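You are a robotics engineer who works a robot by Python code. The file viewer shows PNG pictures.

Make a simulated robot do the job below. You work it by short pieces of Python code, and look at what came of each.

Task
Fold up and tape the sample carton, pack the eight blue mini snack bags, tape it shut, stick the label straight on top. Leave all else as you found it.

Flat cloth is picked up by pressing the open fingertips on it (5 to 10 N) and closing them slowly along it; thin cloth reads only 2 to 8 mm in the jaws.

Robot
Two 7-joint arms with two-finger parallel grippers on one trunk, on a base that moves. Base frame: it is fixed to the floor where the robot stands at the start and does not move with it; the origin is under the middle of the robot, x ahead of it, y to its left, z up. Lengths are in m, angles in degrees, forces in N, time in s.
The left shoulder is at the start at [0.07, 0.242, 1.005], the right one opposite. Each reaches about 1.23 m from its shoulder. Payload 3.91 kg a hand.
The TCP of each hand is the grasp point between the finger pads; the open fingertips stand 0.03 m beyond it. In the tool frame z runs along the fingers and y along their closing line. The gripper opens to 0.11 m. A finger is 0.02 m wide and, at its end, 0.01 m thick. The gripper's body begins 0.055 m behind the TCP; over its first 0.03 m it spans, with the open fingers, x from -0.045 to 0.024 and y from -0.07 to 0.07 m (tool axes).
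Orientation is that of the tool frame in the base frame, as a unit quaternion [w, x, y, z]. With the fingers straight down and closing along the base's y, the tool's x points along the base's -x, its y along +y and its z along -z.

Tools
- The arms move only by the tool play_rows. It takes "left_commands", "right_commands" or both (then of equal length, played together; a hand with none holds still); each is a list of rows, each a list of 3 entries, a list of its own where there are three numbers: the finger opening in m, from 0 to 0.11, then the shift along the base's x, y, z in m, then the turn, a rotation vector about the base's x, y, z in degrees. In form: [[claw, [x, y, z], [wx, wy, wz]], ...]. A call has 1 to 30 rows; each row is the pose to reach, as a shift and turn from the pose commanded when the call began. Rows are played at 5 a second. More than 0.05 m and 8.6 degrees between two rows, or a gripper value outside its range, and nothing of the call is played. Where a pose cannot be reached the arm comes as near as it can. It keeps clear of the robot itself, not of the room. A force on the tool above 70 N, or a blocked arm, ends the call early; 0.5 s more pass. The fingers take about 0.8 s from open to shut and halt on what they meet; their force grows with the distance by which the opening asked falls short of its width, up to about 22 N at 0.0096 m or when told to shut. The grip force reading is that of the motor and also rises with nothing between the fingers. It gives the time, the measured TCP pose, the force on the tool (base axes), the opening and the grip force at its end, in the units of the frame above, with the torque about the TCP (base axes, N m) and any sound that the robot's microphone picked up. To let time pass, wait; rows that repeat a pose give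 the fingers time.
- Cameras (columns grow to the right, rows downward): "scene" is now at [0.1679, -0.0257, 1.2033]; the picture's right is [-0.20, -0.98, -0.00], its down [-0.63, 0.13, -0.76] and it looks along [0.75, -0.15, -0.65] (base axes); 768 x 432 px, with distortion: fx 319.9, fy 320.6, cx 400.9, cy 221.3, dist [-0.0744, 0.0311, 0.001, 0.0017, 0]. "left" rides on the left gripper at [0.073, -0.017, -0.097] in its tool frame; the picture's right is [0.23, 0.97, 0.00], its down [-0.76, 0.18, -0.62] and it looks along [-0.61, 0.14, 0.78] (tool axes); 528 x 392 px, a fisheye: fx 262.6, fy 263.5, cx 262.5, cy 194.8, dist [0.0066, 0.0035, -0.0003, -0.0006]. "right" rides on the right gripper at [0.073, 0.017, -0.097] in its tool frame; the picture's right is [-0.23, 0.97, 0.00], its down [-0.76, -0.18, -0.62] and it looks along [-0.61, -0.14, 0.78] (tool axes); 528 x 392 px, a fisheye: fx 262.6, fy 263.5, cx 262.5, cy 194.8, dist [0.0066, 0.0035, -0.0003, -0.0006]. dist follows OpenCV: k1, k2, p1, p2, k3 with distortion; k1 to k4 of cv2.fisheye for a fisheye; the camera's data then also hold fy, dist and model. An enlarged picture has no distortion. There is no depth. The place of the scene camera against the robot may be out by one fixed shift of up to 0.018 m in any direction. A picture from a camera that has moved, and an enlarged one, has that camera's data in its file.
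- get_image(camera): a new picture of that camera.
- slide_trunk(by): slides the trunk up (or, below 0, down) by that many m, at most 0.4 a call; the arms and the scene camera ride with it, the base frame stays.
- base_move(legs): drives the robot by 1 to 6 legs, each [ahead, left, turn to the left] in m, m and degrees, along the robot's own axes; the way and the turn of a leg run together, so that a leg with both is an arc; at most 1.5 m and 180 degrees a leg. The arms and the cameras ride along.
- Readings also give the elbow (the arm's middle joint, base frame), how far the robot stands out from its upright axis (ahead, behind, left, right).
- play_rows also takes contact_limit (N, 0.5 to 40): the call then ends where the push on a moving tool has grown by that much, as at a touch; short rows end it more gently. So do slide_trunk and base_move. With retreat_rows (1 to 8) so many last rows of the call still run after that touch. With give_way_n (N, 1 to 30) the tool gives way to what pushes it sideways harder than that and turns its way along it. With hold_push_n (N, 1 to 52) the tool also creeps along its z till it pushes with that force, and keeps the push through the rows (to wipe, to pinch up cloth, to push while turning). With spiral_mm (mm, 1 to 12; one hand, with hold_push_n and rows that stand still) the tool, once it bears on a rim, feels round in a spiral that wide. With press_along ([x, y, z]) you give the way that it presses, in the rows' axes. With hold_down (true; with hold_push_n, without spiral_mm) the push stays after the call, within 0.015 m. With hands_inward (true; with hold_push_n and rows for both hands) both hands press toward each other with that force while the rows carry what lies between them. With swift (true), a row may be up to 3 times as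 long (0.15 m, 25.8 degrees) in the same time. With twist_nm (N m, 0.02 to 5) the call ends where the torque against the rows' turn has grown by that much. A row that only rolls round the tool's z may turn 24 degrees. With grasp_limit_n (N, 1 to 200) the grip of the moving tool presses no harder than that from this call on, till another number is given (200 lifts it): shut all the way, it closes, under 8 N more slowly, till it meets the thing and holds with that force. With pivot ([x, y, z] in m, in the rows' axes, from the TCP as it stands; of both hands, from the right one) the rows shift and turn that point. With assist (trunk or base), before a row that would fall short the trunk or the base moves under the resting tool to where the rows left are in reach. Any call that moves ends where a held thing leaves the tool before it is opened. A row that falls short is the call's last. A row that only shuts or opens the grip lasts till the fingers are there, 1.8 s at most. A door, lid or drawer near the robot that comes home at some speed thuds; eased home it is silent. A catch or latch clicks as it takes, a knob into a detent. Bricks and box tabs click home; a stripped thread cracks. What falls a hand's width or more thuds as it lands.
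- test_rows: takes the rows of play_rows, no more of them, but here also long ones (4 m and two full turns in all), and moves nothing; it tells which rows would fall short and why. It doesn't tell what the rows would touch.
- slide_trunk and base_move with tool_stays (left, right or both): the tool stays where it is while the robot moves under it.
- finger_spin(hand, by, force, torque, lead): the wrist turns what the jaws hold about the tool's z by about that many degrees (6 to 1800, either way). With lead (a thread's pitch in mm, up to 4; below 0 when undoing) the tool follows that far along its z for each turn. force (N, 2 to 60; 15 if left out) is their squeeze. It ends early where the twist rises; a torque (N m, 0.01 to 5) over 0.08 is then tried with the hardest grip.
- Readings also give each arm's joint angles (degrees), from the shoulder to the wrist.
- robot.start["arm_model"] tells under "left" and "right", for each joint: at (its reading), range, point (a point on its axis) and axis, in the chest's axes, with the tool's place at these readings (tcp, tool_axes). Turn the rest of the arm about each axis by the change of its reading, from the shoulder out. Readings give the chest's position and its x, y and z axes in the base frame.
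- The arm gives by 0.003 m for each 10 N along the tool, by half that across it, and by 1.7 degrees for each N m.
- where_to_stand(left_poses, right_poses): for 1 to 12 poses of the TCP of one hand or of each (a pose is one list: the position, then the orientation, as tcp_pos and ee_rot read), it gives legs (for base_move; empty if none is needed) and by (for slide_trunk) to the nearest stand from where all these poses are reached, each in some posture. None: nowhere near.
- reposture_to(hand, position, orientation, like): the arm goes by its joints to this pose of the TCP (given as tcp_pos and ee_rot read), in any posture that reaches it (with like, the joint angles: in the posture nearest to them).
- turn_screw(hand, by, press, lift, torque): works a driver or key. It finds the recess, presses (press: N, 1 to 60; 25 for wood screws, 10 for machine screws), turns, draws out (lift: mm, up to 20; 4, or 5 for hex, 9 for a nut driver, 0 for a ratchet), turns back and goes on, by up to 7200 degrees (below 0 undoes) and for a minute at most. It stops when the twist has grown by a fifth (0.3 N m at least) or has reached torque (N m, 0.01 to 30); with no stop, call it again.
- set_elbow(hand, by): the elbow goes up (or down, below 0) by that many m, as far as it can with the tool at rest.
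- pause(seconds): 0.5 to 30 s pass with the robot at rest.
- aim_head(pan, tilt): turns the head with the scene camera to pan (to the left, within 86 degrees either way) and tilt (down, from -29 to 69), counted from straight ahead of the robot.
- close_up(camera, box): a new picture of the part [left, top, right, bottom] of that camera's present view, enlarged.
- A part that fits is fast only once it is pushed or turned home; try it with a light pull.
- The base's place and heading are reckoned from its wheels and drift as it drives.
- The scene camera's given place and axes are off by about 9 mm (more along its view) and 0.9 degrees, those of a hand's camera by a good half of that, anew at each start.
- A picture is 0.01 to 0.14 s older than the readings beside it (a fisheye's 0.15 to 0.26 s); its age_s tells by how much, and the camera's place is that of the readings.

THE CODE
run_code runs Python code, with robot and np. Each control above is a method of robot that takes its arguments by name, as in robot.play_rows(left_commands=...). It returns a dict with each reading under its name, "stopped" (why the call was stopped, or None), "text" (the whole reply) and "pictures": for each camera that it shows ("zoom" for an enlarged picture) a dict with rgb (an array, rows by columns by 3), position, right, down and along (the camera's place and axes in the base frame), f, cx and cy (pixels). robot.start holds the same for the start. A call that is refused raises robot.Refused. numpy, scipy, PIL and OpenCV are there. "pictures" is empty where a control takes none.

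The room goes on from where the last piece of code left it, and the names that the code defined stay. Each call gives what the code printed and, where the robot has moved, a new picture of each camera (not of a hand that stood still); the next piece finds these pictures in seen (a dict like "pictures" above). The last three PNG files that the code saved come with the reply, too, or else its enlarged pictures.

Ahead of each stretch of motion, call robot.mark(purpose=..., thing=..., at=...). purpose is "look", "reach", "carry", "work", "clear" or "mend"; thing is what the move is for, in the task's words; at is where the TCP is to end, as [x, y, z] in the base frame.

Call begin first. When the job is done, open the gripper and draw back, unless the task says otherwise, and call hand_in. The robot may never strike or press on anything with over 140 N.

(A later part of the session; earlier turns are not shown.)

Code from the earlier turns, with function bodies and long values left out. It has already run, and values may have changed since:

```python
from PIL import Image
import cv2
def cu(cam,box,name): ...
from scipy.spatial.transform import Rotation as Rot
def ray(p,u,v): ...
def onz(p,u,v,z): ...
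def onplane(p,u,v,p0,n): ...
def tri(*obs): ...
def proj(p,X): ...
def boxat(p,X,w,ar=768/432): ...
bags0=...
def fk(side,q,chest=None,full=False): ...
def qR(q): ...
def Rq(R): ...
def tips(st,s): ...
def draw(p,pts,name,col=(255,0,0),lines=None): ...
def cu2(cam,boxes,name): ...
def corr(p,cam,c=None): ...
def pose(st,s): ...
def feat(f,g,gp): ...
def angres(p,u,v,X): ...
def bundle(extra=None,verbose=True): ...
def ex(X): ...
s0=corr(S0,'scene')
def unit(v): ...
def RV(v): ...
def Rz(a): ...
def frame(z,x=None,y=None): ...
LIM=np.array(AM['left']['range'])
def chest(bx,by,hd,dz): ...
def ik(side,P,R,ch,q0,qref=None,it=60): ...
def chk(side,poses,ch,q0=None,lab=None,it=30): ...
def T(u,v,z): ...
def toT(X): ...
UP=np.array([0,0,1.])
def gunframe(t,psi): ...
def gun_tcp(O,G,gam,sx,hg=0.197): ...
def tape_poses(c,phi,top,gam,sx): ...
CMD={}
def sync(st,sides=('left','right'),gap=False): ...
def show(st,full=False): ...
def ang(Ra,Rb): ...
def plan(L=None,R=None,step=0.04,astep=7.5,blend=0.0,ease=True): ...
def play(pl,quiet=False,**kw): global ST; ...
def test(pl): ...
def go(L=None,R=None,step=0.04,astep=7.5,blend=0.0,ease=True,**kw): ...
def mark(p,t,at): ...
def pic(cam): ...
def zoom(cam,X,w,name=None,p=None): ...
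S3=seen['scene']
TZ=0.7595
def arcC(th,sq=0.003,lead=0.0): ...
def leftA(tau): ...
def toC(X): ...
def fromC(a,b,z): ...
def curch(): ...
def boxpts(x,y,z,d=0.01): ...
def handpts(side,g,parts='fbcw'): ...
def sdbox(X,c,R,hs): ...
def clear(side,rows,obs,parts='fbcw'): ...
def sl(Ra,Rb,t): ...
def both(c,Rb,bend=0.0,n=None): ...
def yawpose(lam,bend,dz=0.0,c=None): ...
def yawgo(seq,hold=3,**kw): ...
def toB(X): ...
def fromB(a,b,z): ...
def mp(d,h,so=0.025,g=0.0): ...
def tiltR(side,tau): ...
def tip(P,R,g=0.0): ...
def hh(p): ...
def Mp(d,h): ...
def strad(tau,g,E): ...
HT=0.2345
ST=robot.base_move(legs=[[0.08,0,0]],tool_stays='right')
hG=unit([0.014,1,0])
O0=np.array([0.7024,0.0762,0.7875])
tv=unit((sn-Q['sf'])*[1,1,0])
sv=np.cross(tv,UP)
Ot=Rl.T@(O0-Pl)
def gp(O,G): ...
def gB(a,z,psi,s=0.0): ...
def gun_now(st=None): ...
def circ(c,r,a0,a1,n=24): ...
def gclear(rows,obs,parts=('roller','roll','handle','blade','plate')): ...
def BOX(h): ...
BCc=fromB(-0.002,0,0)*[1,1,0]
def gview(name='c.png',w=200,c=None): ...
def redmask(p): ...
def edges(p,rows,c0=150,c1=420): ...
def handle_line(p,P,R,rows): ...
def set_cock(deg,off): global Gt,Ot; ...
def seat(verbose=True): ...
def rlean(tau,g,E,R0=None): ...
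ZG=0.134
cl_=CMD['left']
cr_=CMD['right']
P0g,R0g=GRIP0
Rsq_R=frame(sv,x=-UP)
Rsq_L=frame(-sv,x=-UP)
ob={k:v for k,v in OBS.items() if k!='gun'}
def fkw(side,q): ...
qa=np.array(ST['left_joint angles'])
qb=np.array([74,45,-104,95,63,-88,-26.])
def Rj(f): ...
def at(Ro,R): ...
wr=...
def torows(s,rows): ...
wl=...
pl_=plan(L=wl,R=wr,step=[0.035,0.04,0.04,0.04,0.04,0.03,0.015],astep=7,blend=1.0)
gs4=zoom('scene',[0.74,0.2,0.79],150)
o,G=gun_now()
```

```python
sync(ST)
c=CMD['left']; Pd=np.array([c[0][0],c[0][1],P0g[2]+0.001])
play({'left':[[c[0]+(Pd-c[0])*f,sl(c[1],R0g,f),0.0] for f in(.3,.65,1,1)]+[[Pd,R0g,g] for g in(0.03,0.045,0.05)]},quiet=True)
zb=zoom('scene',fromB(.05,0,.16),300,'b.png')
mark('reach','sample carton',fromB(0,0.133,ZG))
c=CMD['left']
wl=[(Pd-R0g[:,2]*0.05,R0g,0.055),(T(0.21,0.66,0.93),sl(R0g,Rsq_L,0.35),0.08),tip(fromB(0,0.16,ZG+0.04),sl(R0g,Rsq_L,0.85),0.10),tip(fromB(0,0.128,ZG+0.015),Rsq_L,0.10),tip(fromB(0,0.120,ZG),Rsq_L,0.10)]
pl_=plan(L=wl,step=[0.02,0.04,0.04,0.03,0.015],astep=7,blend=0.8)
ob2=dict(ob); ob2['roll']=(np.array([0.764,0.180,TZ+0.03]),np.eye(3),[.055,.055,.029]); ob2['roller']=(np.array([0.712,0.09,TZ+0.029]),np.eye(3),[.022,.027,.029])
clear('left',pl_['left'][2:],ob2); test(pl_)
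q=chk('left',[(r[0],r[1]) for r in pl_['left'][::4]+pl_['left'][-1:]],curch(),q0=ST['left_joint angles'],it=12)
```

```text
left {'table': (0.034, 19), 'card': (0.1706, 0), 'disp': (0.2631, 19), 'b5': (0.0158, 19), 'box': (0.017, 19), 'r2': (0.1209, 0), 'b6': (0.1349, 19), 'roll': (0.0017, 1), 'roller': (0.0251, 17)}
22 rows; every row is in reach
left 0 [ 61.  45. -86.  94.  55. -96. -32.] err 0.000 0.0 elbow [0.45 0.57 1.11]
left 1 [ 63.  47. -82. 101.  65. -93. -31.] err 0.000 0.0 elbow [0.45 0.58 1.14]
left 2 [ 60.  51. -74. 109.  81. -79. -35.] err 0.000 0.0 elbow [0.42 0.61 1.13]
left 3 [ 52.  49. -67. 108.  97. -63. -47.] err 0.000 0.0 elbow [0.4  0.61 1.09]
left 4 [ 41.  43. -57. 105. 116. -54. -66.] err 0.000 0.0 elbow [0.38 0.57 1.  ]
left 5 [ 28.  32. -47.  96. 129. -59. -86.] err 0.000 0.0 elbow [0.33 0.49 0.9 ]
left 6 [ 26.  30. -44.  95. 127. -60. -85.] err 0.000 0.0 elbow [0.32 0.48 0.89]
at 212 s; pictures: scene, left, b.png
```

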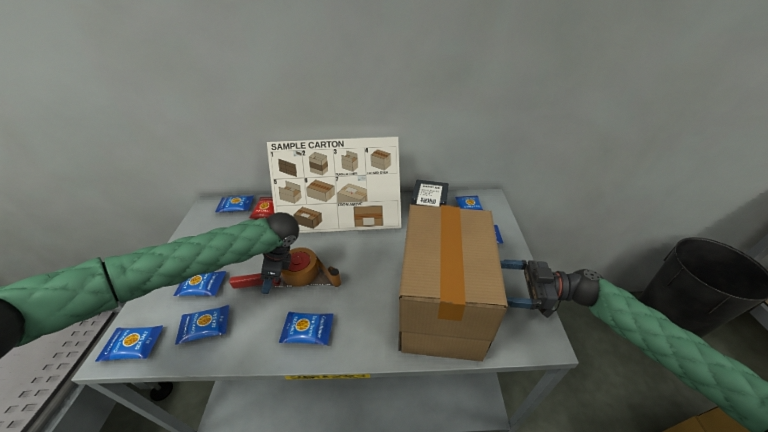

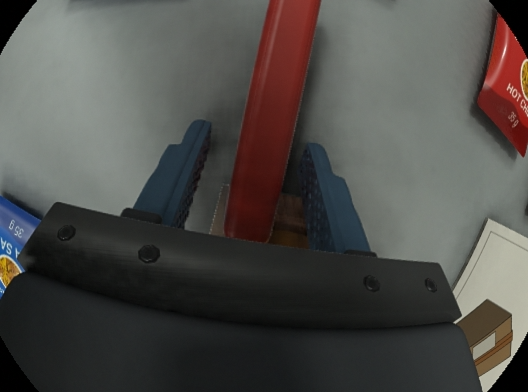

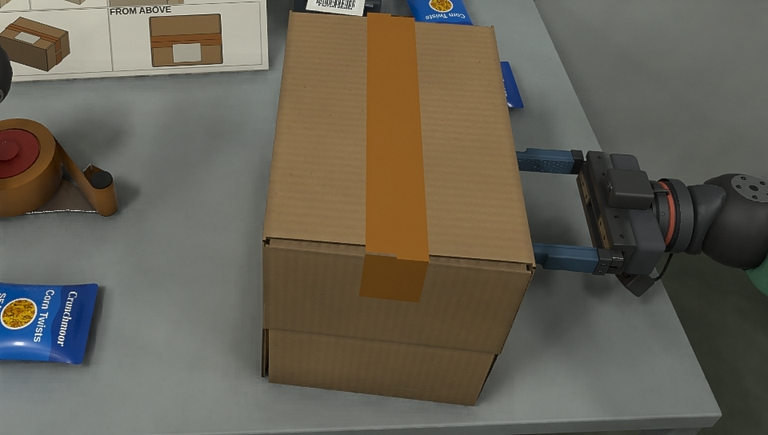

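```python
def fit_box(z,pts,h):
    global tv,sv,BCc
    Q=[onz(z,u,v,TZ+h) for u,v in pts]; print('corners',np.array([toB(q) for q in Q]))
    nl,nr,fl,fr=Q; tv=unit((nl+nr-fl-fr)*[1,1,0]); sv=np.cross(tv,UP); BCc=(nl+nr+fl+fr)/4*[1,1,0]
    print('az',np.degrees(np.arctan2(tv[1],tv[0])),toT(BCc),np.array([toB(q) for q in Q]))
fit_box(zb,[(264,238),(534,262),(289,12),(494,27)],HT)
Rsq_R=frame(sv,x=-UP); Rsq_L=frame(-sv,x=-UP)
wl=[(Pd+UP*0.05+hG*0.005,R0g,0.055),(T(0.21,0.67,0.94),sl(R0g,Rsq_L,0.35),0.08),tip(fromB(0,0.16,ZG+0.045),sl(R0g,Rsq_L,0.85),0.10),tip(fromB(0,0.126,ZG+0.015),Rsq_L,0.10),tip(fromB(0,0.115,ZG),Rsq_L,0.10)]
cr_=CMD['right']
wr=[(None,)]*3+[tip(fromB(0,-0.118,ZG),Rsq_R,0.10),tip(fromB(0,-0.115,ZG),Rsq_R,0.10)]
pl_=plan(L=wl,R=wr,step=[0.02,0.04,0.04,0.03,0.015],astep=7,blend=0.8)
clear('left',pl_['left'][2:],ob2)
play(pl_)
print(toB(pose(ST,'left')[0]),toB(pose(ST,'right')[0]))
```

```text
corners [[ 0.1376  0.097   0.2345]
 [ 0.1386 -0.1066  0.2345]
 [-0.1368  0.0995  0.2345]
 [-0.1337 -0.1065  0.2345]]
az 163.16557954533695 [0.1689 0.3052 0.    ] [[ 0.1357  0.1018  0.2345]
 [ 0.1377 -0.1018  0.2345]
 [-0.1387  0.103   0.2345]
 [-0.1346 -0.103   0.2345]]
left {'table': (0.034, 19), 'card': (0.1755, 0), 'disp': (0.264, 19), 'b5': (0.0131, 19), 'box': (0.0076, 19), 'r2': (0.1097, 0), 'b6': (0.134, 19), 'roll': (0.0179, 1), 'roller': (0.0298, 17)}
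L P [ 0.614  -0.0641  0.8925] T [0.1894 0.447  0.8925] z [-0.29 -0.96  0.01] x [ 0.   -0.01 -1.  ] gap 0.1003 gf 0.0 F [-0.6, 0.2, -0.7] M [0.0, 0.0, -0.02] q [26, 31, -45, 97, 127, -58, -86] el [0.31 0.48 0.89]
R P [ 0.5288 -0.3389  0.8936] T [0.1482 0.1623 0.8936] z [0.28 0.96 0.  ] x [-0.  0. -1.] gap 0.0995 gf 0.1 F [0.1, -0.1, 0.1] M [-0.01, 0.01, -0.01] q [1, 54, -22, 106, 144, -54, -98] el [-0.   -0.66  0.98]
t 216.7 stopped None base [-0.0424, 0.0237, -6.2] chest [-0.0313, 0.0192, 1.308]
  > left joints allow a turn about the tool's z of: [90.0, -280.0]
  > right joints allow a turn about the tool's z of: [280.0, -90.0]
  > stops so far: 2, the hardest at 76 N
[-0.001   0.1433  0.133 ] [ 0.001  -0.1444  0.1341]
at 217 s; pictures: scene, right, left
```

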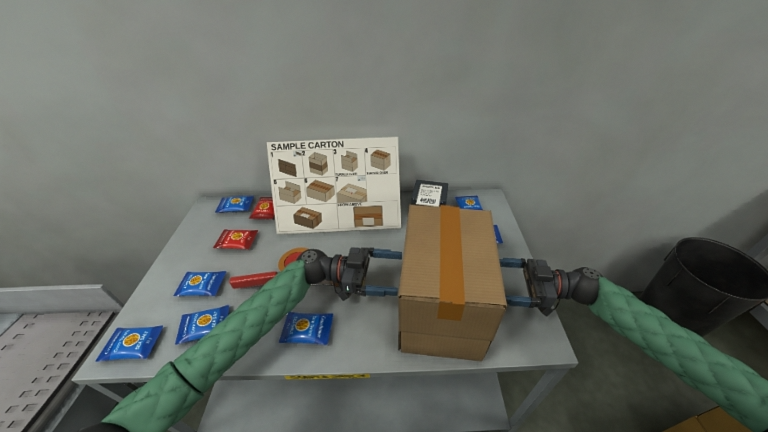

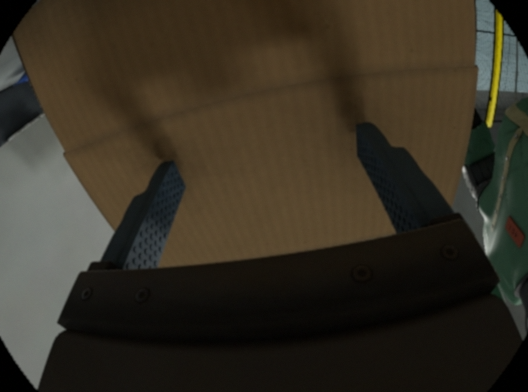

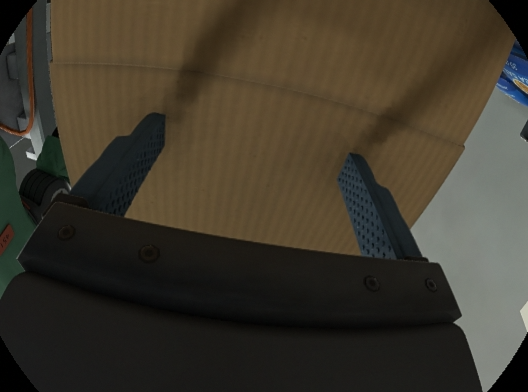

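```python
sync(ST)
mark('reach','sample carton',fromB(0,0.13,ZG))
pl_=plan(L=[tip(fromB(0,0.0990,ZG),Rsq_L,0.10)],R=[tip(fromB(0,-0.0990,ZG),Rsq_R,0.10)],step=0.003,ease=False)
for s in pl_: pl_[s]+=[pl_[s][-1]]*2
play(pl_,contact_limit=22)
print(toB(pose(ST,'left')[0]),toB(pose(ST,'right')[0]),sv@ST['left_wrist_force'],sv@ST['right_wrist_force'])
```

```text
L P [ 0.6106 -0.0724  0.8932] T [0.1873 0.4383 0.8932] z [-0.29 -0.96 -0.  ] x [ 0. -0. -1.] gap 0.1003 gf 0.1 F [4.3, 11.9, -0.1] M [-0.04, -0.02, -0.08] q [26, 30, -46, 97, 127, -57, -86] el [0.32 0.48 0.89]
R P [ 0.5347 -0.3292  0.8931] T [0.1525 0.1728 0.8931] z [ 0.29  0.96 -0.  ] x [-0.01 -0.   -1.  ] gap 0.0996 gf 0.4 F [-3.0, -11.9, -0.6] M [0.02, 0.03, 0.15] q [2, 53, -23, 106, 143, -53, -97] el [ 0.   -0.65  0.97]
t 218.5 stopped None base [-0.0424, 0.0237, -6.2] chest [-0.0311, 0.0191, 1.3076]
  > left joints allow a turn about the tool's z of: [90.0, -280.0]
  > right joints allow a turn about the tool's z of: [280.0, -90.0]
  > stops so far: 2, the hardest at 76 N
[-0.0001  0.1344  0.1337] [-0.0018 -0.1334  0.1336] 12.635343172686882 -12.25885426158371
at 219 s; pictures: scene, right, left
```

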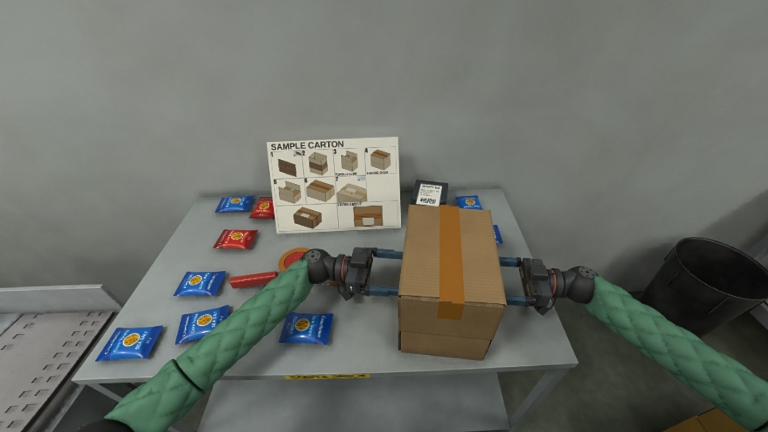

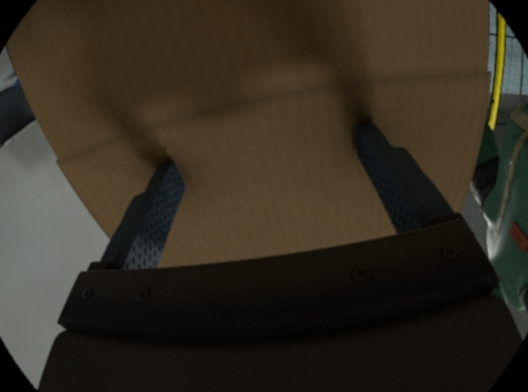

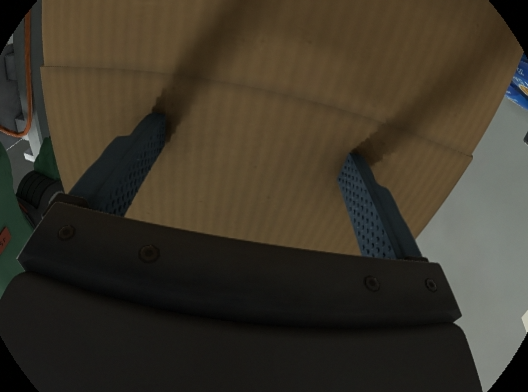

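```python
cL,cR=[list(CMD[s]) for s in('left','right')]
c0=(cL[0]+cR[0])/2; l0=(cL[0]-cR[0])/2; cE=T(0.167,0.262,0)
def turn(al,z,f):
    c=c0+(cE-c0)*f; c[2]=TZ+z; R=RV(sv*al); return (c+l0,R@cL[1],0.10),(c-l0,R@cR[1],0.10)
seq=[(0,ZG+0.02,0)]+[(al,max(0.14*abs(np.sin(np.radians(al)))+(0.136*np.cos(np.radians(al)) if al<=90 else -0.102*np.cos(np.radians(al))),0.165 if 40<al<150 else 0)+0.022,min(1,al/150)) for al in(10,25,45,70,90,110,135,155,170,180)]+[(180,HT-ZG+0.008,1)]
print(np.round(seq,3))
w=[turn(*x) for x in seq]
pl_=plan(L=[a for a,b in w],R=[b for a,b in w],step=0.02,astep=6,blend=1.0); test(pl_)
clear('left',pl_['left'],{k:ob2[k] for k in('table','b5','roll','roller')}); clear('right',pl_['right'],{k:ob2[k] for k in('table',)})
q=chk('left',[(r[0],r[1]) for r in pl_['left'][::8]+pl_['left'][-1:]],curch(),q0=ST['left_joint angles'],it=12)
q=chk('right',[(r[0],r[1]) for r in pl_['right'][::8]+pl_['right'][-1:]],curch(),q0=ST['right_joint angles'],it=12)
```

```text
[[  0.      0.154   0.   ]
 [ 10.      0.18    0.067]
 [ 25.      0.204   0.167]
 [ 45.      0.217   0.3  ]
 [ 70.      0.2     0.467]
 [ 90.      0.187   0.6  ]
 [110.      0.188   0.733]
 [135.      0.193   0.9  ]
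 [155.      0.174   1.   ]
 [170.      0.147   1.   ]
 [180.      0.124   1.   ]
 [180.      0.108   1.   ]]
33 rows; every row is in reach
left {'table': (0.0439, 0), 'b5': (0.024, 0), 'roll': (0.0314, 32), 'roller': (0.0055, 32)}
right {'table': (0.0439, 0)}
left 0 [ 26.  28. -44.  97. 124. -58. -83.] err 0.000 0.0 elbow [0.32 0.46 0.88]
left 1 [ 33.  32. -51. 102. 129. -51. -34.] err 0.000 0.0 elbow [0.36 0.49 0.93]
left 2 [ 36.  33. -58. 100. 135. -48.   7.] err 0.000 0.0 elbow [0.38 0.49 0.94]
left 3 [ 41.  35. -65. 100. 141. -44.  50.] err 0.000 0.0 elbow [0.4  0.5  0.97]
left 4 [ 39.  33. -68.  93. 145. -46.  81.] err 0.000 0.0 elbow [0.4  0.48 0.95]
left 5 [ 36.  31. -63.  93. 139. -48.  85.] err 0.000 0.0 elbow [0.38 0.47 0.93]
right 0 [  1.  50. -18. 106. 138. -56. -93.] err 0.000 0.0 elbow [-0.   -0.63  0.95]
right 1 [  4.  58. -21. 111. 147. -50. -49.] err 0.000 0.0 elbow [ 0.01 -0.68  1.02]
right 2 [  6.  62. -28. 109. 153. -51.  -9.] err 0.000 0.0 elbow [ 0.01 -0.7   1.04]
right 3 [  8.  65. -32. 108. 159. -50.  34.] err 0.000 0.0 elbow [ 0.02 -0.71  1.07]
right 4 [  9.  61. -37. 101. 159. -53.  68.] err 0.000 0.0 elbow [ 0.02 -0.69  1.04]
right 5 [  4.  58. -29. 101. 152. -55.  73.] err 0.000 0.0 elbow [ 0.01 -0.68  1.01]
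at 219 s; pictures: scene
```

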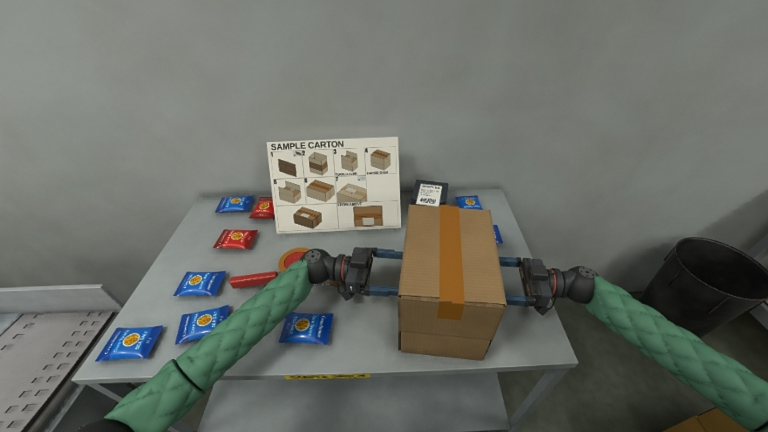

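```python
cE=T(0.163,0.24,0); w=[turn(*x) for x in seq]
pl_=plan(L=[a for a,b in w],R=[b for a,b in w],step=0.02,astep=6,blend=1.0)
mark('carry','sample carton',w[-1][0][0]-UP*0.008)
play(pl_)
print(sv@ST['left_wrist_force'],sv@ST['right_wrist_force'])
```

```text
L P [ 0.5956 -0.1368  0.8678] T [0.1826 0.3723 0.8678] z [-0.29 -0.96  0.  ] x [ 0. -0.  1.] gap 0.1004 gf 0.2 F [3.9, 11.2, -0.4] M [0.07, 0.02, 0.18] q [37, 31, -66, 95, 140, -45, 84] el [0.39 0.47 0.93]
R P [ 0.5189 -0.3923  0.8672] T [0.1468 0.108  0.8672] z [0.29 0.96 0.  ] x [ 0. -0.  1.] gap 0.0995 gf 0.2 F [-4.0, -11.1, 0.3] M [-0.01, -0.01, 0.0] q [-3, 53, -17, 101, 145, -61, 79] el [-0.03 -0.65  0.98]
t 226.0 stopped None base [-0.0424, 0.0237, -6.2] chest [-0.0307, 0.0177, 1.3085]
  > left joints allow a turn about the tool's z of: [270.0, -100.0]
  > right joints allow a turn about the tool's z of: [100.0, -270.0]
  > stops so far: 2, the hardest at 76 N
11.849498448603132 -11.782744565186057
at 226 s; pictures: scene, right, left
```

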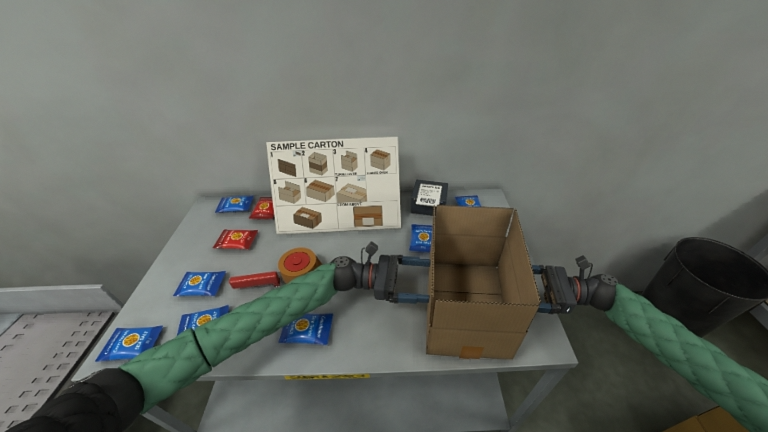

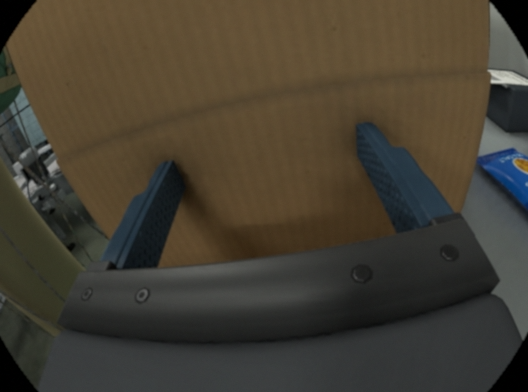

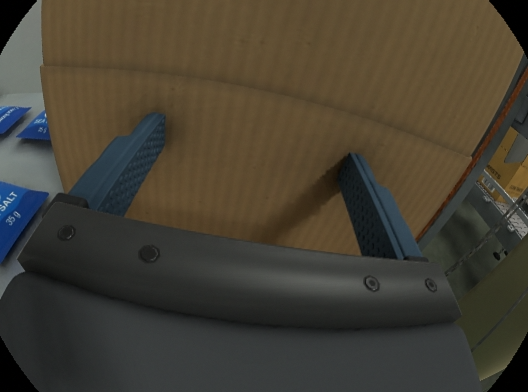

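```python
cL,cR=CMD['left'],CMD['right']
go(L=[(cL[0]-UP*0.011,)],R=[(cR[0]-UP*0.011,)],step=0.002,ease=False,contact_limit=3)
BCc=(pose(ST,'left')[0]+pose(ST,'right')[0])/2*[1,1,0]
print(toB(pose(ST,'left')[0]),toB(pose(ST,'right')[0]))
sc=pic('scene')
zL=zoom('scene',T(0.33,0.92,TZ),260,'a.png',sc); zR=zoom('scene',T(0.45,0.25,TZ),160,'b.png',sc); zb=zoom('scene',fromB(0,0,0.15),260,'c.png',sc)
```

```text
** call ended off its aim or stopped
L P [ 0.5956 -0.1365  0.8605] T [0.1826 0.3726 0.8605] z [-0.29 -0.96 -0.  ] x [ 0. -0.  1.] gap 0.1004 gf 0.3 F [1.0, 1.3, -0.9] M [0.04, 0.04, 0.06] q [36, 31, -65, 94, 140, -46, 83] el [0.38 0.47 0.93]
R P [ 0.5181 -0.3923  0.8608] T [0.146  0.1079 0.8608] z [0.28 0.96 0.  ] x [-0. -0.  1.] gap 0.0993 gf 0.1 F [0.7, -1.0, 0.9] M [0.02, -0.02, 0.0] q [-3, 53, -17, 100, 144, -61, 79] el [-0.02 -0.65  0.97]
t 227.6 stopped stopped in row 6 (left hand): the force on the tool changed by as much as was asked; the commanded pose now lies on the row's line, as far along as the tool got base [-0.0424, 0.0237, -6.2] chest [-0.0306, 0.0179, 1.3084]
  > left joints allow a turn about the tool's z of: [270.0, -100.0]
  > right joints allow a turn about the tool's z of: [100.0, -270.0]
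  > stops so far: 2, the hardest at 76 N
  > stopped in row 6 (left hand): the force on the tool changed by as much as was asked; the commanded pose now lies on the row's line, as far along as the tool got
[-0.      0.1336  0.101 ] [ 0.     -0.1336  0.1013]
at 228 s; pictures: scene, right, left, a.png, b.png, c.png
```

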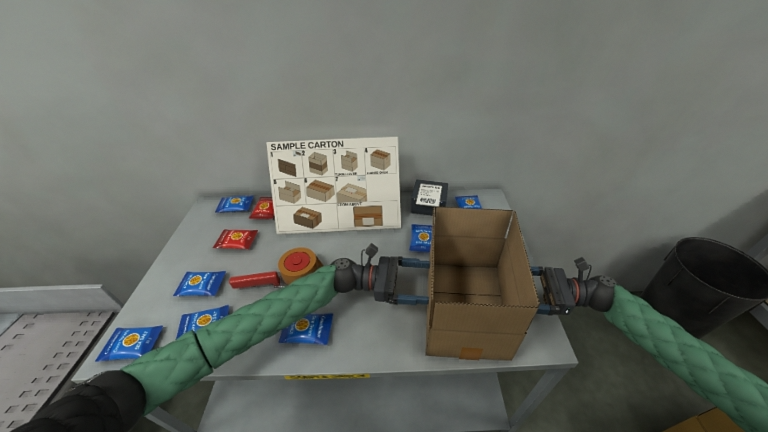

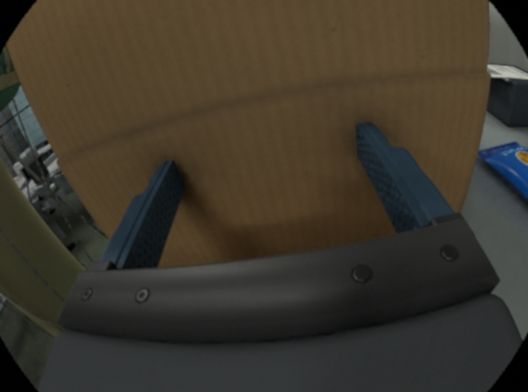

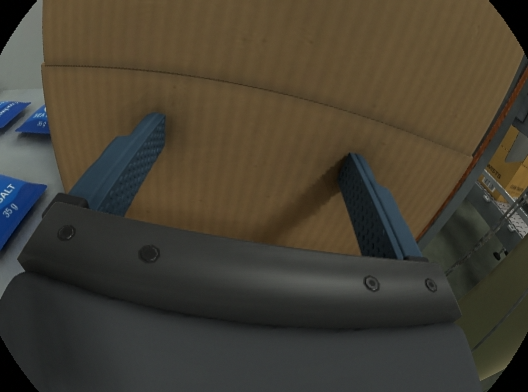

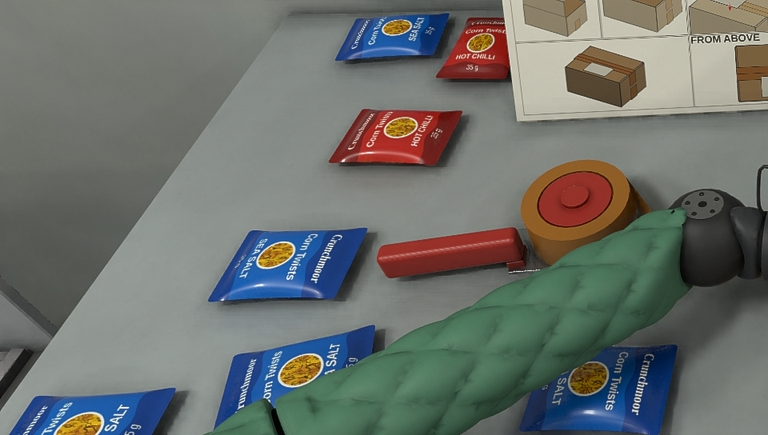

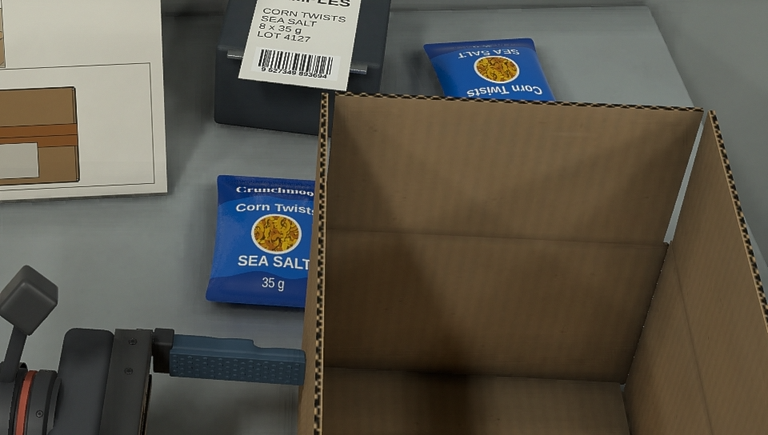

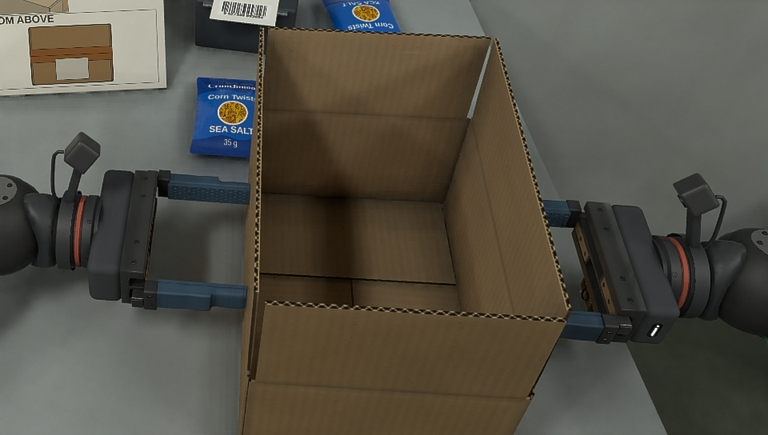

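```python
for z_ in(0.012,0.018):
    c4=[onz(zL,u,v,TZ+z_) for u,v in[(248,231),(367,227),(334,300),(208,301)]]
    print([round(float(np.linalg.norm(c4[i]-c4[(i+1)%4])),4) for i in range(4)],toT(np.mean(c4,0)))
def bluemask(p):
    im=p['rgb'].astype(int); m=((im[...,2]>im[...,0]+40)&(im[...,2]>im[...,1]+22)).astype(np.uint8); return m
def findbag(p,guess,z=0.017,r=0.085):
    n=200; g=np.linspace(-r*1.3,r*1.3,n); X,Y=np.meshgrid(g,g)
    pts=np.stack([guess[0]+X,guess[1]+Y,np.full_like(X,TZ+z)],-1).reshape(-1,3)
    uv=np.array([proj(p,x) for x in pts[::1]]).astype(np.float32).reshape(n,n,2)
    im=cv2.remap(p['rgb'],uv[...,0],uv[...,1],cv2.INTER_LINEAR)
    m=bluemask({'rgb':im}); m=cv2.morphologyEx(m,cv2.MORPH_CLOSE,np.ones((5,5),np.uint8))
    cs,_=cv2.findContours(m,cv2.RETR_EXTERNAL,cv2.CHAIN_APPROX_NONE)
    cs=[c for c in cs if cv2.contourArea(c)>800]
    c=min(cs,key=lambda c:np.linalg.norm(c.mean(0)-n/2)); (cx,cy),(w,h),a=cv2.minAreaRect(c); k=g[1]-g[0]
    if w<h: w,h,a=h,w,a+90
    cv2.polylines(im,[cv2.boxPoints(((cx,cy),(w,h),a)).astype(np.int32)],True,(255,0,0),1)
    return np.array([guess[0]+g[0]+cx*k,guess[1]+g[0]+cy*k]),(a+90)%180-90,w*k,h*k,im
G0b={n:onz(s0,u,v,TZ+0.02) for n,(u,v) in bags0.items() if n[0]=='b'}
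s3=corr(S3,'scene'); BAG={}; ims=[]
for n in sorted(G0b):
    c,a,w,h,im=findbag(s3,G0b[n]); BAG[n]=(c,a); ims.append(im); print(n,c,toT([*c,0])[:2],round(a,1),round(w,3),round(h,3))
Image.fromarray(np.vstack([np.hstack(ims[:4]),np.hstack(ims[4:])])).save('a.png')
```

```text
[0.1224, 0.0902, 0.1224, 0.0861] [0.2622 0.9972 0.7715]
[0.1214, 0.0895, 0.1214, 0.0854] [0.2575 0.9927 0.7775]
Traceback (most recent call last):
  File "code106", line 22, in <module>
    c,a,w,h,im=findbag(s3,G0b[n]); BAG[n]=(c,a); ims.append(im); print(n,c,toT([*c,0])[:2],round(a,1),round(w,3),round(h,3))
               ~~~~~~~^^^^^^^^^^^
  File "code106", line 15, in findbag
    c=min(cs,key=lambda c:np.linalg.norm(c.mean(0)-n/2)); (cx,cy),(w,h),a=cv2.minAreaRect(c); k=g[1]-g[0]
ValueError: min() iterable argument is empty
at 228 s; pictures: none, as the robot has not moved
```

```python
ims=[]
for n in sorted(G0b):
    for lab,p in dict(b1=[('s0',s0),('zL',zL)],b2=[('s0',s0),('zL',zL)],b3=[('s0',s0),('s3',s3)],b4=[('s3',s3),('sc',sc)],b5=[('s0',s0),('s3',s3)],b6=[('s0',s0),('s3',s3)],b7=[('s0',s0),('s3',s3)],b8=[('s0',s0),('s3',s3)])[n]:
        try: c,a,w,h,im=findbag(p,G0b[n])
        except Exception as e: print(n,lab,e); continue
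        BAG[n]=(c,a); print(n,lab,c,toT([*c,0])[:2],round(a,1),round(w,3),round(h,3))
    ims.append(im)
Image.fromarray(np.vstack([np.hstack(ims[:4]),np.hstack(ims[4:])])).save('a.png')
```

```text
b1 s0 [1.1301 0.4342] [0.6212 1.0199] 85.6 0.121 0.099
b1 zL [1.1304 0.4303] [0.6221 1.0161] 83.8 0.123 0.089
b2 s0 [0.7678 0.4667] [0.2582 0.9954] 80.2 0.124 0.09
b2 zL [0.768  0.4647] [0.2588 0.9934] 80.3 0.123 0.088
b3 s0 [0.6292 0.4261] [0.1277 0.9336] -85.2 0.121 0.087
b3 s3 [0.6298 0.4258] [0.1284 0.9333] -85.7 0.124 0.089
b4 s3 [0.6067 0.5886] [0.0801 1.0906] 82.9 0.112 0.088
b4 sc [0.6084 0.5952] [0.0807 1.0974] 82.5 0.127 0.088
b5 s0 [0.569  0.1576] [0.1103 0.659 ] 77.3 0.123 0.087
b5 s3 [0.569  0.1574] [0.1103 0.6588] 77.0 0.123 0.087
b6 s0 [ 0.82   -0.2098] [0.4156 0.3353] -16.2 0.123 0.086
b6 s3 [ 0.8201 -0.2113] [0.416  0.3339] -16.1 0.123 0.086
b7 s0 [ 0.9402 -0.4128] [0.5661 0.1537] -6.8 0.122 0.085
b7 s3 [ 0.94   -0.4151] [0.5663 0.1514] -6.4 0.122 0.086
b8 s0 [ 0.8045 -0.4012] [0.4303 0.1438] 79.8 0.122 0.094
b8 s3 [ 0.8031 -0.4029] [0.4292 0.1419] 79.4 0.122 0.093
at 228 s; pictures: a.png
```

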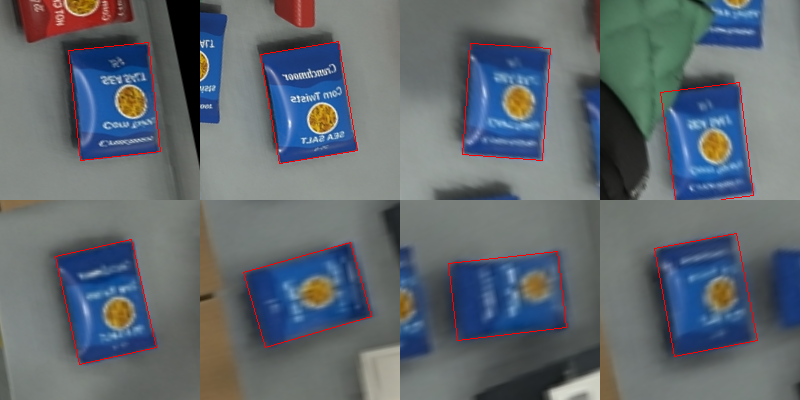

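```python
for n,(u,v,z) in dict(Lf=(262,29,.234),Ln=(256,291,.234),Rf=(496,38,.234),Rn=(568,311,.234),Fl=(267,28,.231),Fr=(490,38,.231),Nl=(265,304,.231),Nr=(562,319,.231),hnl=(249,379,.133),hnr=(531,396,.133),hfr=(469,119,.133)).items(): print(n,toB(onz(zb,u,v,TZ+z)))
BAG['b1']=(np.array([1.1302,0.431]),84.0); BAG['b4']=(np.array([0.608,0.594]),82.6); BAG['b7']=(np.array([0.940,-0.414]),-6.6); BAG['b8']=(np.array([0.8035,-0.402]),79.6)
print(BAG)
```

```text
Lf [-0.1305  0.1038  0.234 ]
Ln [0.1404 0.103  0.234 ]
Rf [-0.1372 -0.0984  0.234 ]
Rn [ 0.1366 -0.0988  0.234 ]
Fl [-0.1359  0.0993  0.231 ]
Fr [-0.1404 -0.0945  0.231 ]
Nl [0.1478 0.0967 0.231 ]
Nr [ 0.1411 -0.0949  0.231 ]
hnl [0.1472 0.1014 0.133 ]
hnr [ 0.1415 -0.1007  0.133 ]
hfr [-0.1381 -0.0974  0.133 ]
{'b1': (array([1.1302, 0.431 ]), 84.0), 'b2': (array([0.768 , 0.4647]), 80.31121826171875), 'b3': (array([0.6298, 0.4258]), -85.74115371704102), 'b4': (array([0.608, 0.594]), 82.6), 'b5': (array([0.569 , 0.1574]), 77.00537872314453), 'b6': (array([ 0.8201, -0.2113]), -16.127578735351562), 'b7': (array([ 0.94 , -0.414]), -6.6), 'b8': (array([ 0.8035, -0.402 ]), 79.6)}
at 228 s; pictures: none, as the robot has not moved
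```

```python
BCc=fromB(0.002,0.002,0)*[1,1,0]
def bagpose(n,xaz,zt=0.009):
    c,a=BAG[n]; k=np.round((xaz-a)/180); az=np.radians(a+180*k)
    return np.array([c[0],c[1],TZ+0.03+zt]),frame(-UP,x=[np.cos(az),np.sin(az),0])
def slot(ft,fs,z,tilt=10,ts=0.066,ss=0.027):
    zz=-UP*np.cos(np.radians(tilt))+fs*sv*np.sin(np.radians(tilt))
    return fromB(ft*ts,fs*ss,z),frame(zz,x=-ft*tv)
def walls(h=0.234):
    R=np.array([tv,sv,UP]).T
    return dict(wl=(fromB(0,.1,h/2),R,[.143,.002,h/2]),wr=(fromB(0,-.1,h/2),R,[.143,.002,h/2]),wn=(fromB(.142,0,h/2),R,[.002,.102,h/2]),wf=(fromB(-.142,0,h/2),R,[.002,.102,h/2]))
ENV={k:ob2[k] for k in('card','disp','roll','roller')}; ENV['handle']=(np.array([0.741,0.302,TZ+.022]),np.eye(3),[.012,.066,.022])
def armclear(side,rows,obs,q0=None,ch=None):
    ch=ch or curch(); q=np.array(ST[side+'_joint angles'] if q0 is None else q0); out={n:9 for n in obs}; qs=[]
    for P,R,g in rows:
        q,ep,er,el=ik(side,P,R,ch,q,it=10); w=P-R[:,2]*0.19; f=np.linspace(0,1,25); pts=w+(el-w)*f[:,None]; qs.append(q)
        for n,(c,Rr,hs) in obs.items(): out[n]=min(out[n],round(float((sdbox(pts,np.array(c),Rr,np.array(hs))-(0.045+0.015*f)).min()),3))
    print(side,'forearm',out,'q end',np.round(q),'elbow',np.round(el,2),'margin',np.round(np.minimum(np.array(qs)-LIM[:,0],LIM[:,1]-np.array(qs)).min(0)))
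sync(ST); cL,cR=CMD['left'],CMD['right']
P5,R5=bagpose('b5',-100); P8,R8=bagpose('b8',80)
wl=[(cL[0]+sv*0.012+UP*0.004,),(cL[0]+sv*0.05+UP*0.05,sl(cL[1],R5,0.2),0.11),(P5+UP*0.10-sv*0.04,sl(cL[1],R5,0.75)),(P5+UP*0.05,R5),(P5,R5)]
wr=[(cR[0]-sv*0.012+UP*0.004,),(cR[0]-sv*0.055+UP*0.04-tv*0.07,sl(cR[1],R8,0.2),0.11),(P8+UP*0.11-sv*0.08+tv*0.03,sl(cR[1],R8,0.75)),(P8+UP*0.055,R8),(P8,R8)]
pl_=plan(L=wl,R=wr,step=[0.008,0.04,0.04,0.035,0.02],blend=0.8); test(pl_)
for s in pl_: clear(s,pl_[s][2:],dict(walls(),**ENV)); armclear(s,pl_[s],walls())
```

```text
18 rows; every row is in reach
left {'wl': (0.0234, 0), 'wr': (0.2234, 0), 'wn': (0.0839, 0), 'wf': (0.0798, 0), 'card': (0.224, 0), 'disp': (0.2542, 0), 'roll': (0.0468, 0), 'roller': (0.0385, 0), 'handle': (0.1082, 15)}
left forearm {'wl': 0.178, 'wr': 0.378, 'wn': 0.219, 'wf': 0.218} q end [ 54.  51. -85. 116.  60. -80. 151.] elbow [0.4  0.62 1.1 ] margin [100.  53.  60.  23.  26.  35.  20.]
right {'wl': (0.1337, 13), 'wr': (0.0289, 0), 'wn': (0.1082, 0), 'wf': (0.0307, 7), 'card': (0.175, 15), 'disp': (0.0534, 15), 'roll': (0.4317, 15), 'roller': (0.3796, 15), 'handle': (0.5474, 15)}
right forearm {'wl': 0.164, 'wr': 0.001, 'wn': 0.165, 'wf': 0.001} q end [ 53.  37. -62.  73.  62. -85. 124.] elbow [ 0.34 -0.57  1.05] margin [63. 60. 85. 45. 22. 27. 47.]
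at 228 s; pictures: scene
```

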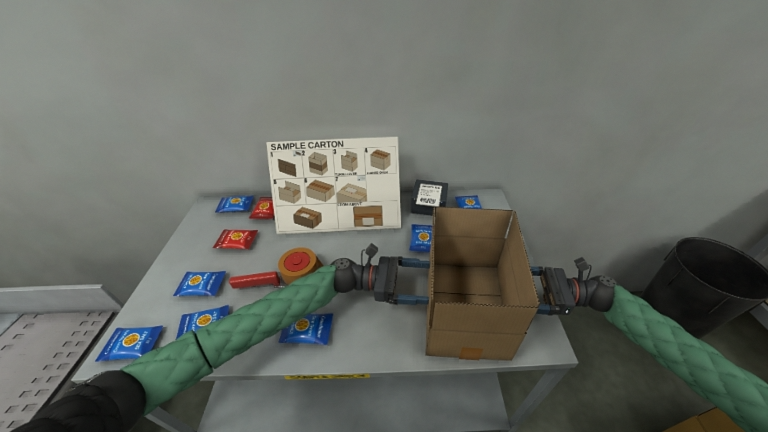

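```python
R8=RV(R8[:,1]*12*np.sign((RV(R8[:,1]*12)@R8)[1,2]))@R8; P8=P8+UP*0.001-R8[:,2]*0.017*[1,1,0]; print(R8[:,2])
wl=[(cL[0]+sv*0.012+UP*0.004,),(cL[0]+sv*0.05+UP*0.05,sl(cL[1],R5,0.2),0.11),(P5+UP*0.10-sv*0.04,sl(cL[1],R5,0.75)),(P5+UP*0.055,R5)]
wr=[(cR[0]-sv*0.012+UP*0.004,),(cR[0]-sv*0.055+UP*0.04-tv*0.07,sl(cR[1],R8,0.2),0.11),(P8+UP*0.10-sv*0.08+tv*0.02,sl(cR[1],R8,0.75)),(P8+UP*0.055,R8)]
pl_=plan(L=wl,R=wr,step=[0.008,0.04,0.04,0.035],blend=0.8)
armclear('right',pl_['right']+[[P8,R8,.11]],walls())
mark('reach','blue snack bags',P5)
play(pl_)
def bagview(side,n,name):
    p=pic(side); c,a=BAG[n]; Rb=Rz(a); cs=[np.array([*c,TZ+.018])+Rb@[x,y,0] for x,y in[(.06,.0425),(.06,-.0425),(-.06,-.0425),(-.06,.0425)]]
    draw(p,[],name,lines=[(cs[i],cs[(i+1)%4]) for i in range(4)])
bagview('left','b5','a.png'); bagview('right','b8','b.png')
```

```text
[ 0.0375  0.2045 -0.9781]
right forearm {'wl': 0.201, 'wr': 0.029, 'wn': 0.175, 'wf': 0.029} q end [ 49.  39. -56.  72.  70. -80. 118.] elbow [ 0.32 -0.58  1.04] margin [63. 62. 91. 45. 22. 31. 52.]
L P [0.5692 0.1561 0.8551] T [0.1107 0.6575 0.8551] z [-0.  0. -1.] x [-0.23 -0.97 -0.  ] gap 0.1102 gf 0.1 F [-1.5, -0.8, 0.7] M [0.01, -0.04, 0.02] q [78, 52, -108, 122, 68, -71, 158] el [0.45 0.61 1.23]
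R P [ 0.8032 -0.4038  0.8541] T [0.4294 0.1411 0.8541] z [ 0.04  0.2  -0.98] x [0.18 0.96 0.2 ] gap 0.1099 gf 0.0 F [0.9, 0.6, -0.1] M [-0.02, 0.02, 0.01] q [53, 42, -58, 79, 73, -82, 122] el [ 0.31 -0.6   1.07]
t 231.7 stopped None base [-0.0424, 0.0237, -6.2] chest [-0.0266, 0.0198, 1.3084]
  > left joints allow a turn about the tool's z of: [340.0, -20.0]
  > right joints allow a turn about the tool's z of: [50.0, -290.0]
  > stops so far: 2, the hardest at 76 N
at 232 s; pictures: scene, right, left, a.png, b.png
```

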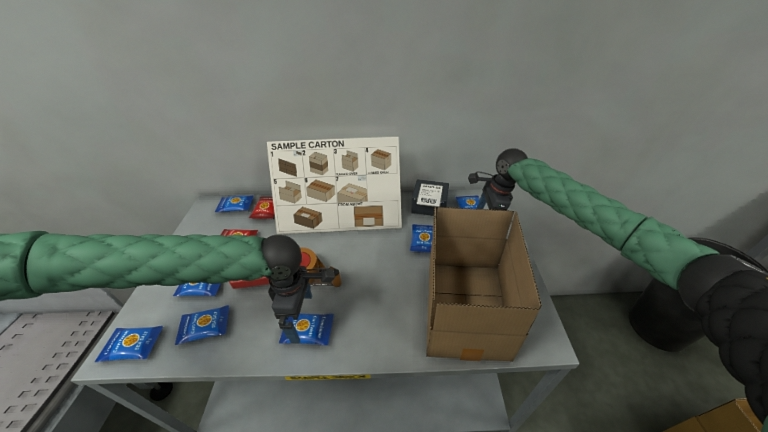

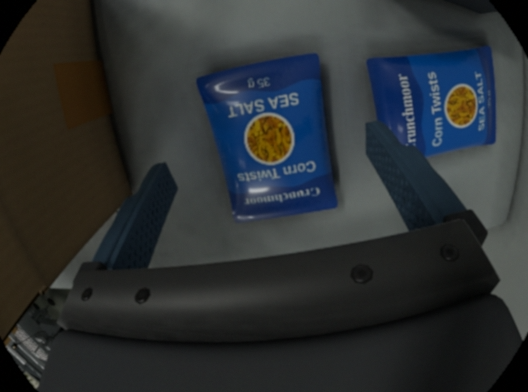

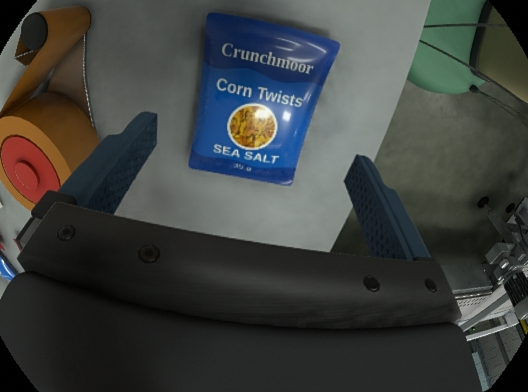

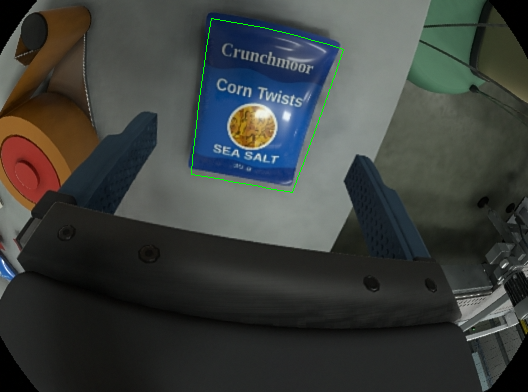

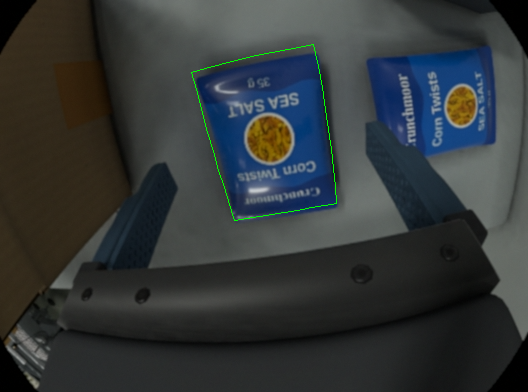

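```python
sync(ST)
pl_=plan(L=[(P5,R5,0.105)],R=[(P8,R8,0.103)],step=0.02)
play(pl_,quiet=True)
play({'left':[[P5,R5,0.0]],'right':[[P8,R8,0.0]]},grasp_limit_n=7)
```

```text
L P [0.5687 0.1584 0.7972] T [0.1099 0.6597 0.7972] z [-0. -0. -1.] x [-0.23 -0.97  0.  ] gap 0.0336 gf 3.6 F [-0.2, -1.1, 2.1] M [0.0, -0.01, 0.01] q [74, 50, -110, 118, 64, -67, 158] el [0.46 0.6  1.2 ]
R P [ 0.8036 -0.4068  0.8011] T [0.4303 0.1382 0.8011] z [ 0.04  0.21 -0.98] x [0.18 0.96 0.21] gap 0.0311 gf 2.9 F [-0.3, -0.1, 1.1] M [-0.01, -0.05, -0.01] q [51, 40, -59, 75, 72, -79, 120] el [ 0.31 -0.59  1.05]
t 240.4 stopped None base [-0.0424, 0.0237, -6.2] chest [-0.027, 0.0198, 1.3088]
  > left joints allow a turn about the tool's z of: [340.0, -20.0]
  > right joints allow a turn about the tool's z of: [50.0, -290.0]
  > stops so far: 2, the hardest at 76 N
at 241 s; pictures: scene, right, left
```

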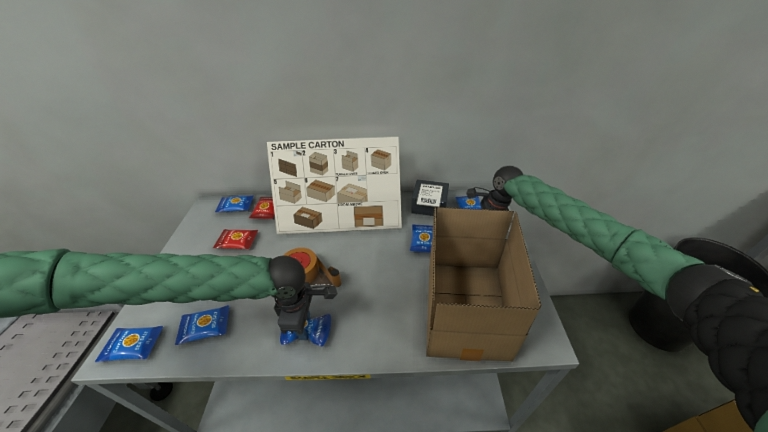

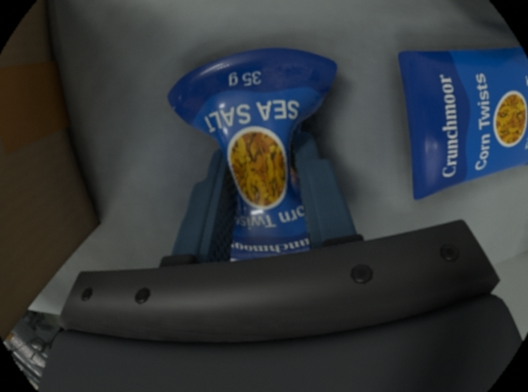

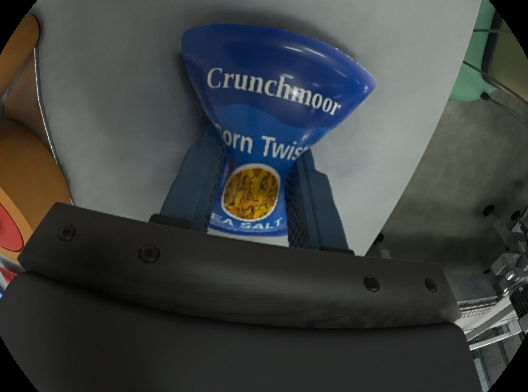

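```python
GB=0.052
mark('carry','blue snack bags',P5+UP*0.06)
play({'left':[[P5,R5,0.042],[P5,R5,GB],[P5,R5,GB]],'right':[[P8,R8,0.042],[P8,R8,GB],[P8,R8,GB]]},grasp_limit_n=10,quiet=True)
go(L=[(P5+UP*0.07,)],R=[(P8+UP*0.07,)],step=0.025)
```

```text
L P [0.5668 0.1588 0.8673] T [0.1079 0.6598 0.8673] z [-0. -0. -1.] x [-0.23 -0.97  0.  ] gap 0.0524 gf 0.1 F [0.0, 0.2, -0.1] M [0.01, -0.01, 0.02] q [79, 52, -108, 122, 69, -71, 158] el [0.45 0.62 1.23]
R P [ 0.8014 -0.4074  0.8706] T [0.4282 0.1373 0.8706] z [ 0.04  0.21 -0.98] x [0.17 0.96 0.21] gap 0.0523 gf 0.1 F [0.1, -0.4, -0.3] M [-0.01, 0.01, -0.02] q [54, 43, -58, 80, 74, -83, 123] el [ 0.31 -0.61  1.08]
t 249.0 stopped None base [-0.0424, 0.0237, -6.2] chest [-0.0277, 0.0207, 1.3104]
  > left joints allow a turn about the tool's z of: [340.0, -20.0]
  > right joints allow a turn about the tool's z of: [50.0, -290.0]
  > stops so far: 2, the hardest at 76 N
at 249 s; pictures: scene, right, left
```

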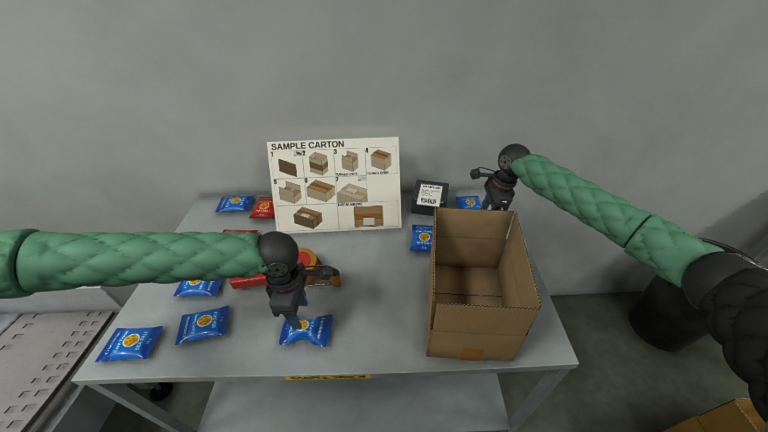

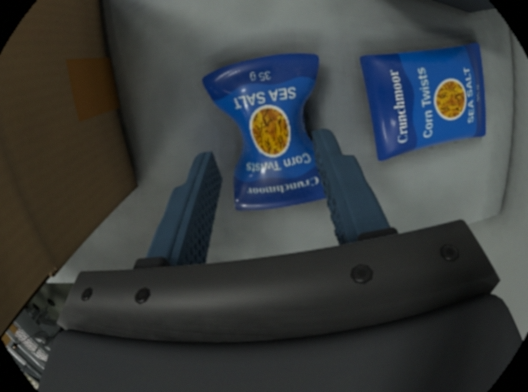

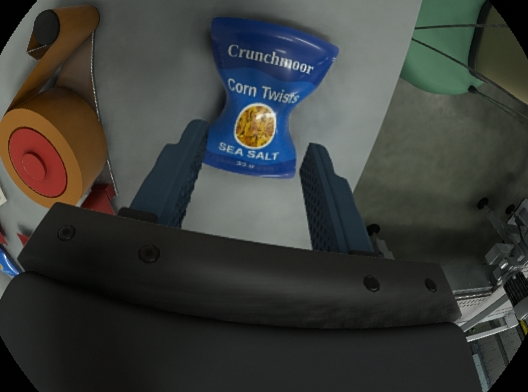

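```python
z1=zoom('left',[0.569,0.157,0.78],200,'a.png')
robot.pause(seconds=2)
z2=zoom('left',[0.569,0.157,0.78],200,'b.png'); z3=zoom('right',[0.8035,-0.402,0.78],200,'c.png')
for z_,n in((z1,'b5'),(z2,'b5'),(z3,'b8')):
    c,a,w,h,im=findbag(z_,[*BAG[n][0],0]); m=cv2.morphologyEx(bluemask({'rgb':im}),cv2.MORPH_CLOSE,np.ones((5,5),np.uint8)); print(n,c,a,w,h)
```

```text
b5 [0.5658 0.1571] 78.69007110595703 0.12349107460520338 0.0879901159468605
b5 [0.566  0.1563] 78.69007110595703 0.12283769962176568 0.08733672401773244
b8 [ 0.8068 -0.406 ] 78.69007110595703 0.12196649626151963 0.08646554607602193
at 251 s; pictures: scene, a.png, b.png, c.png
```

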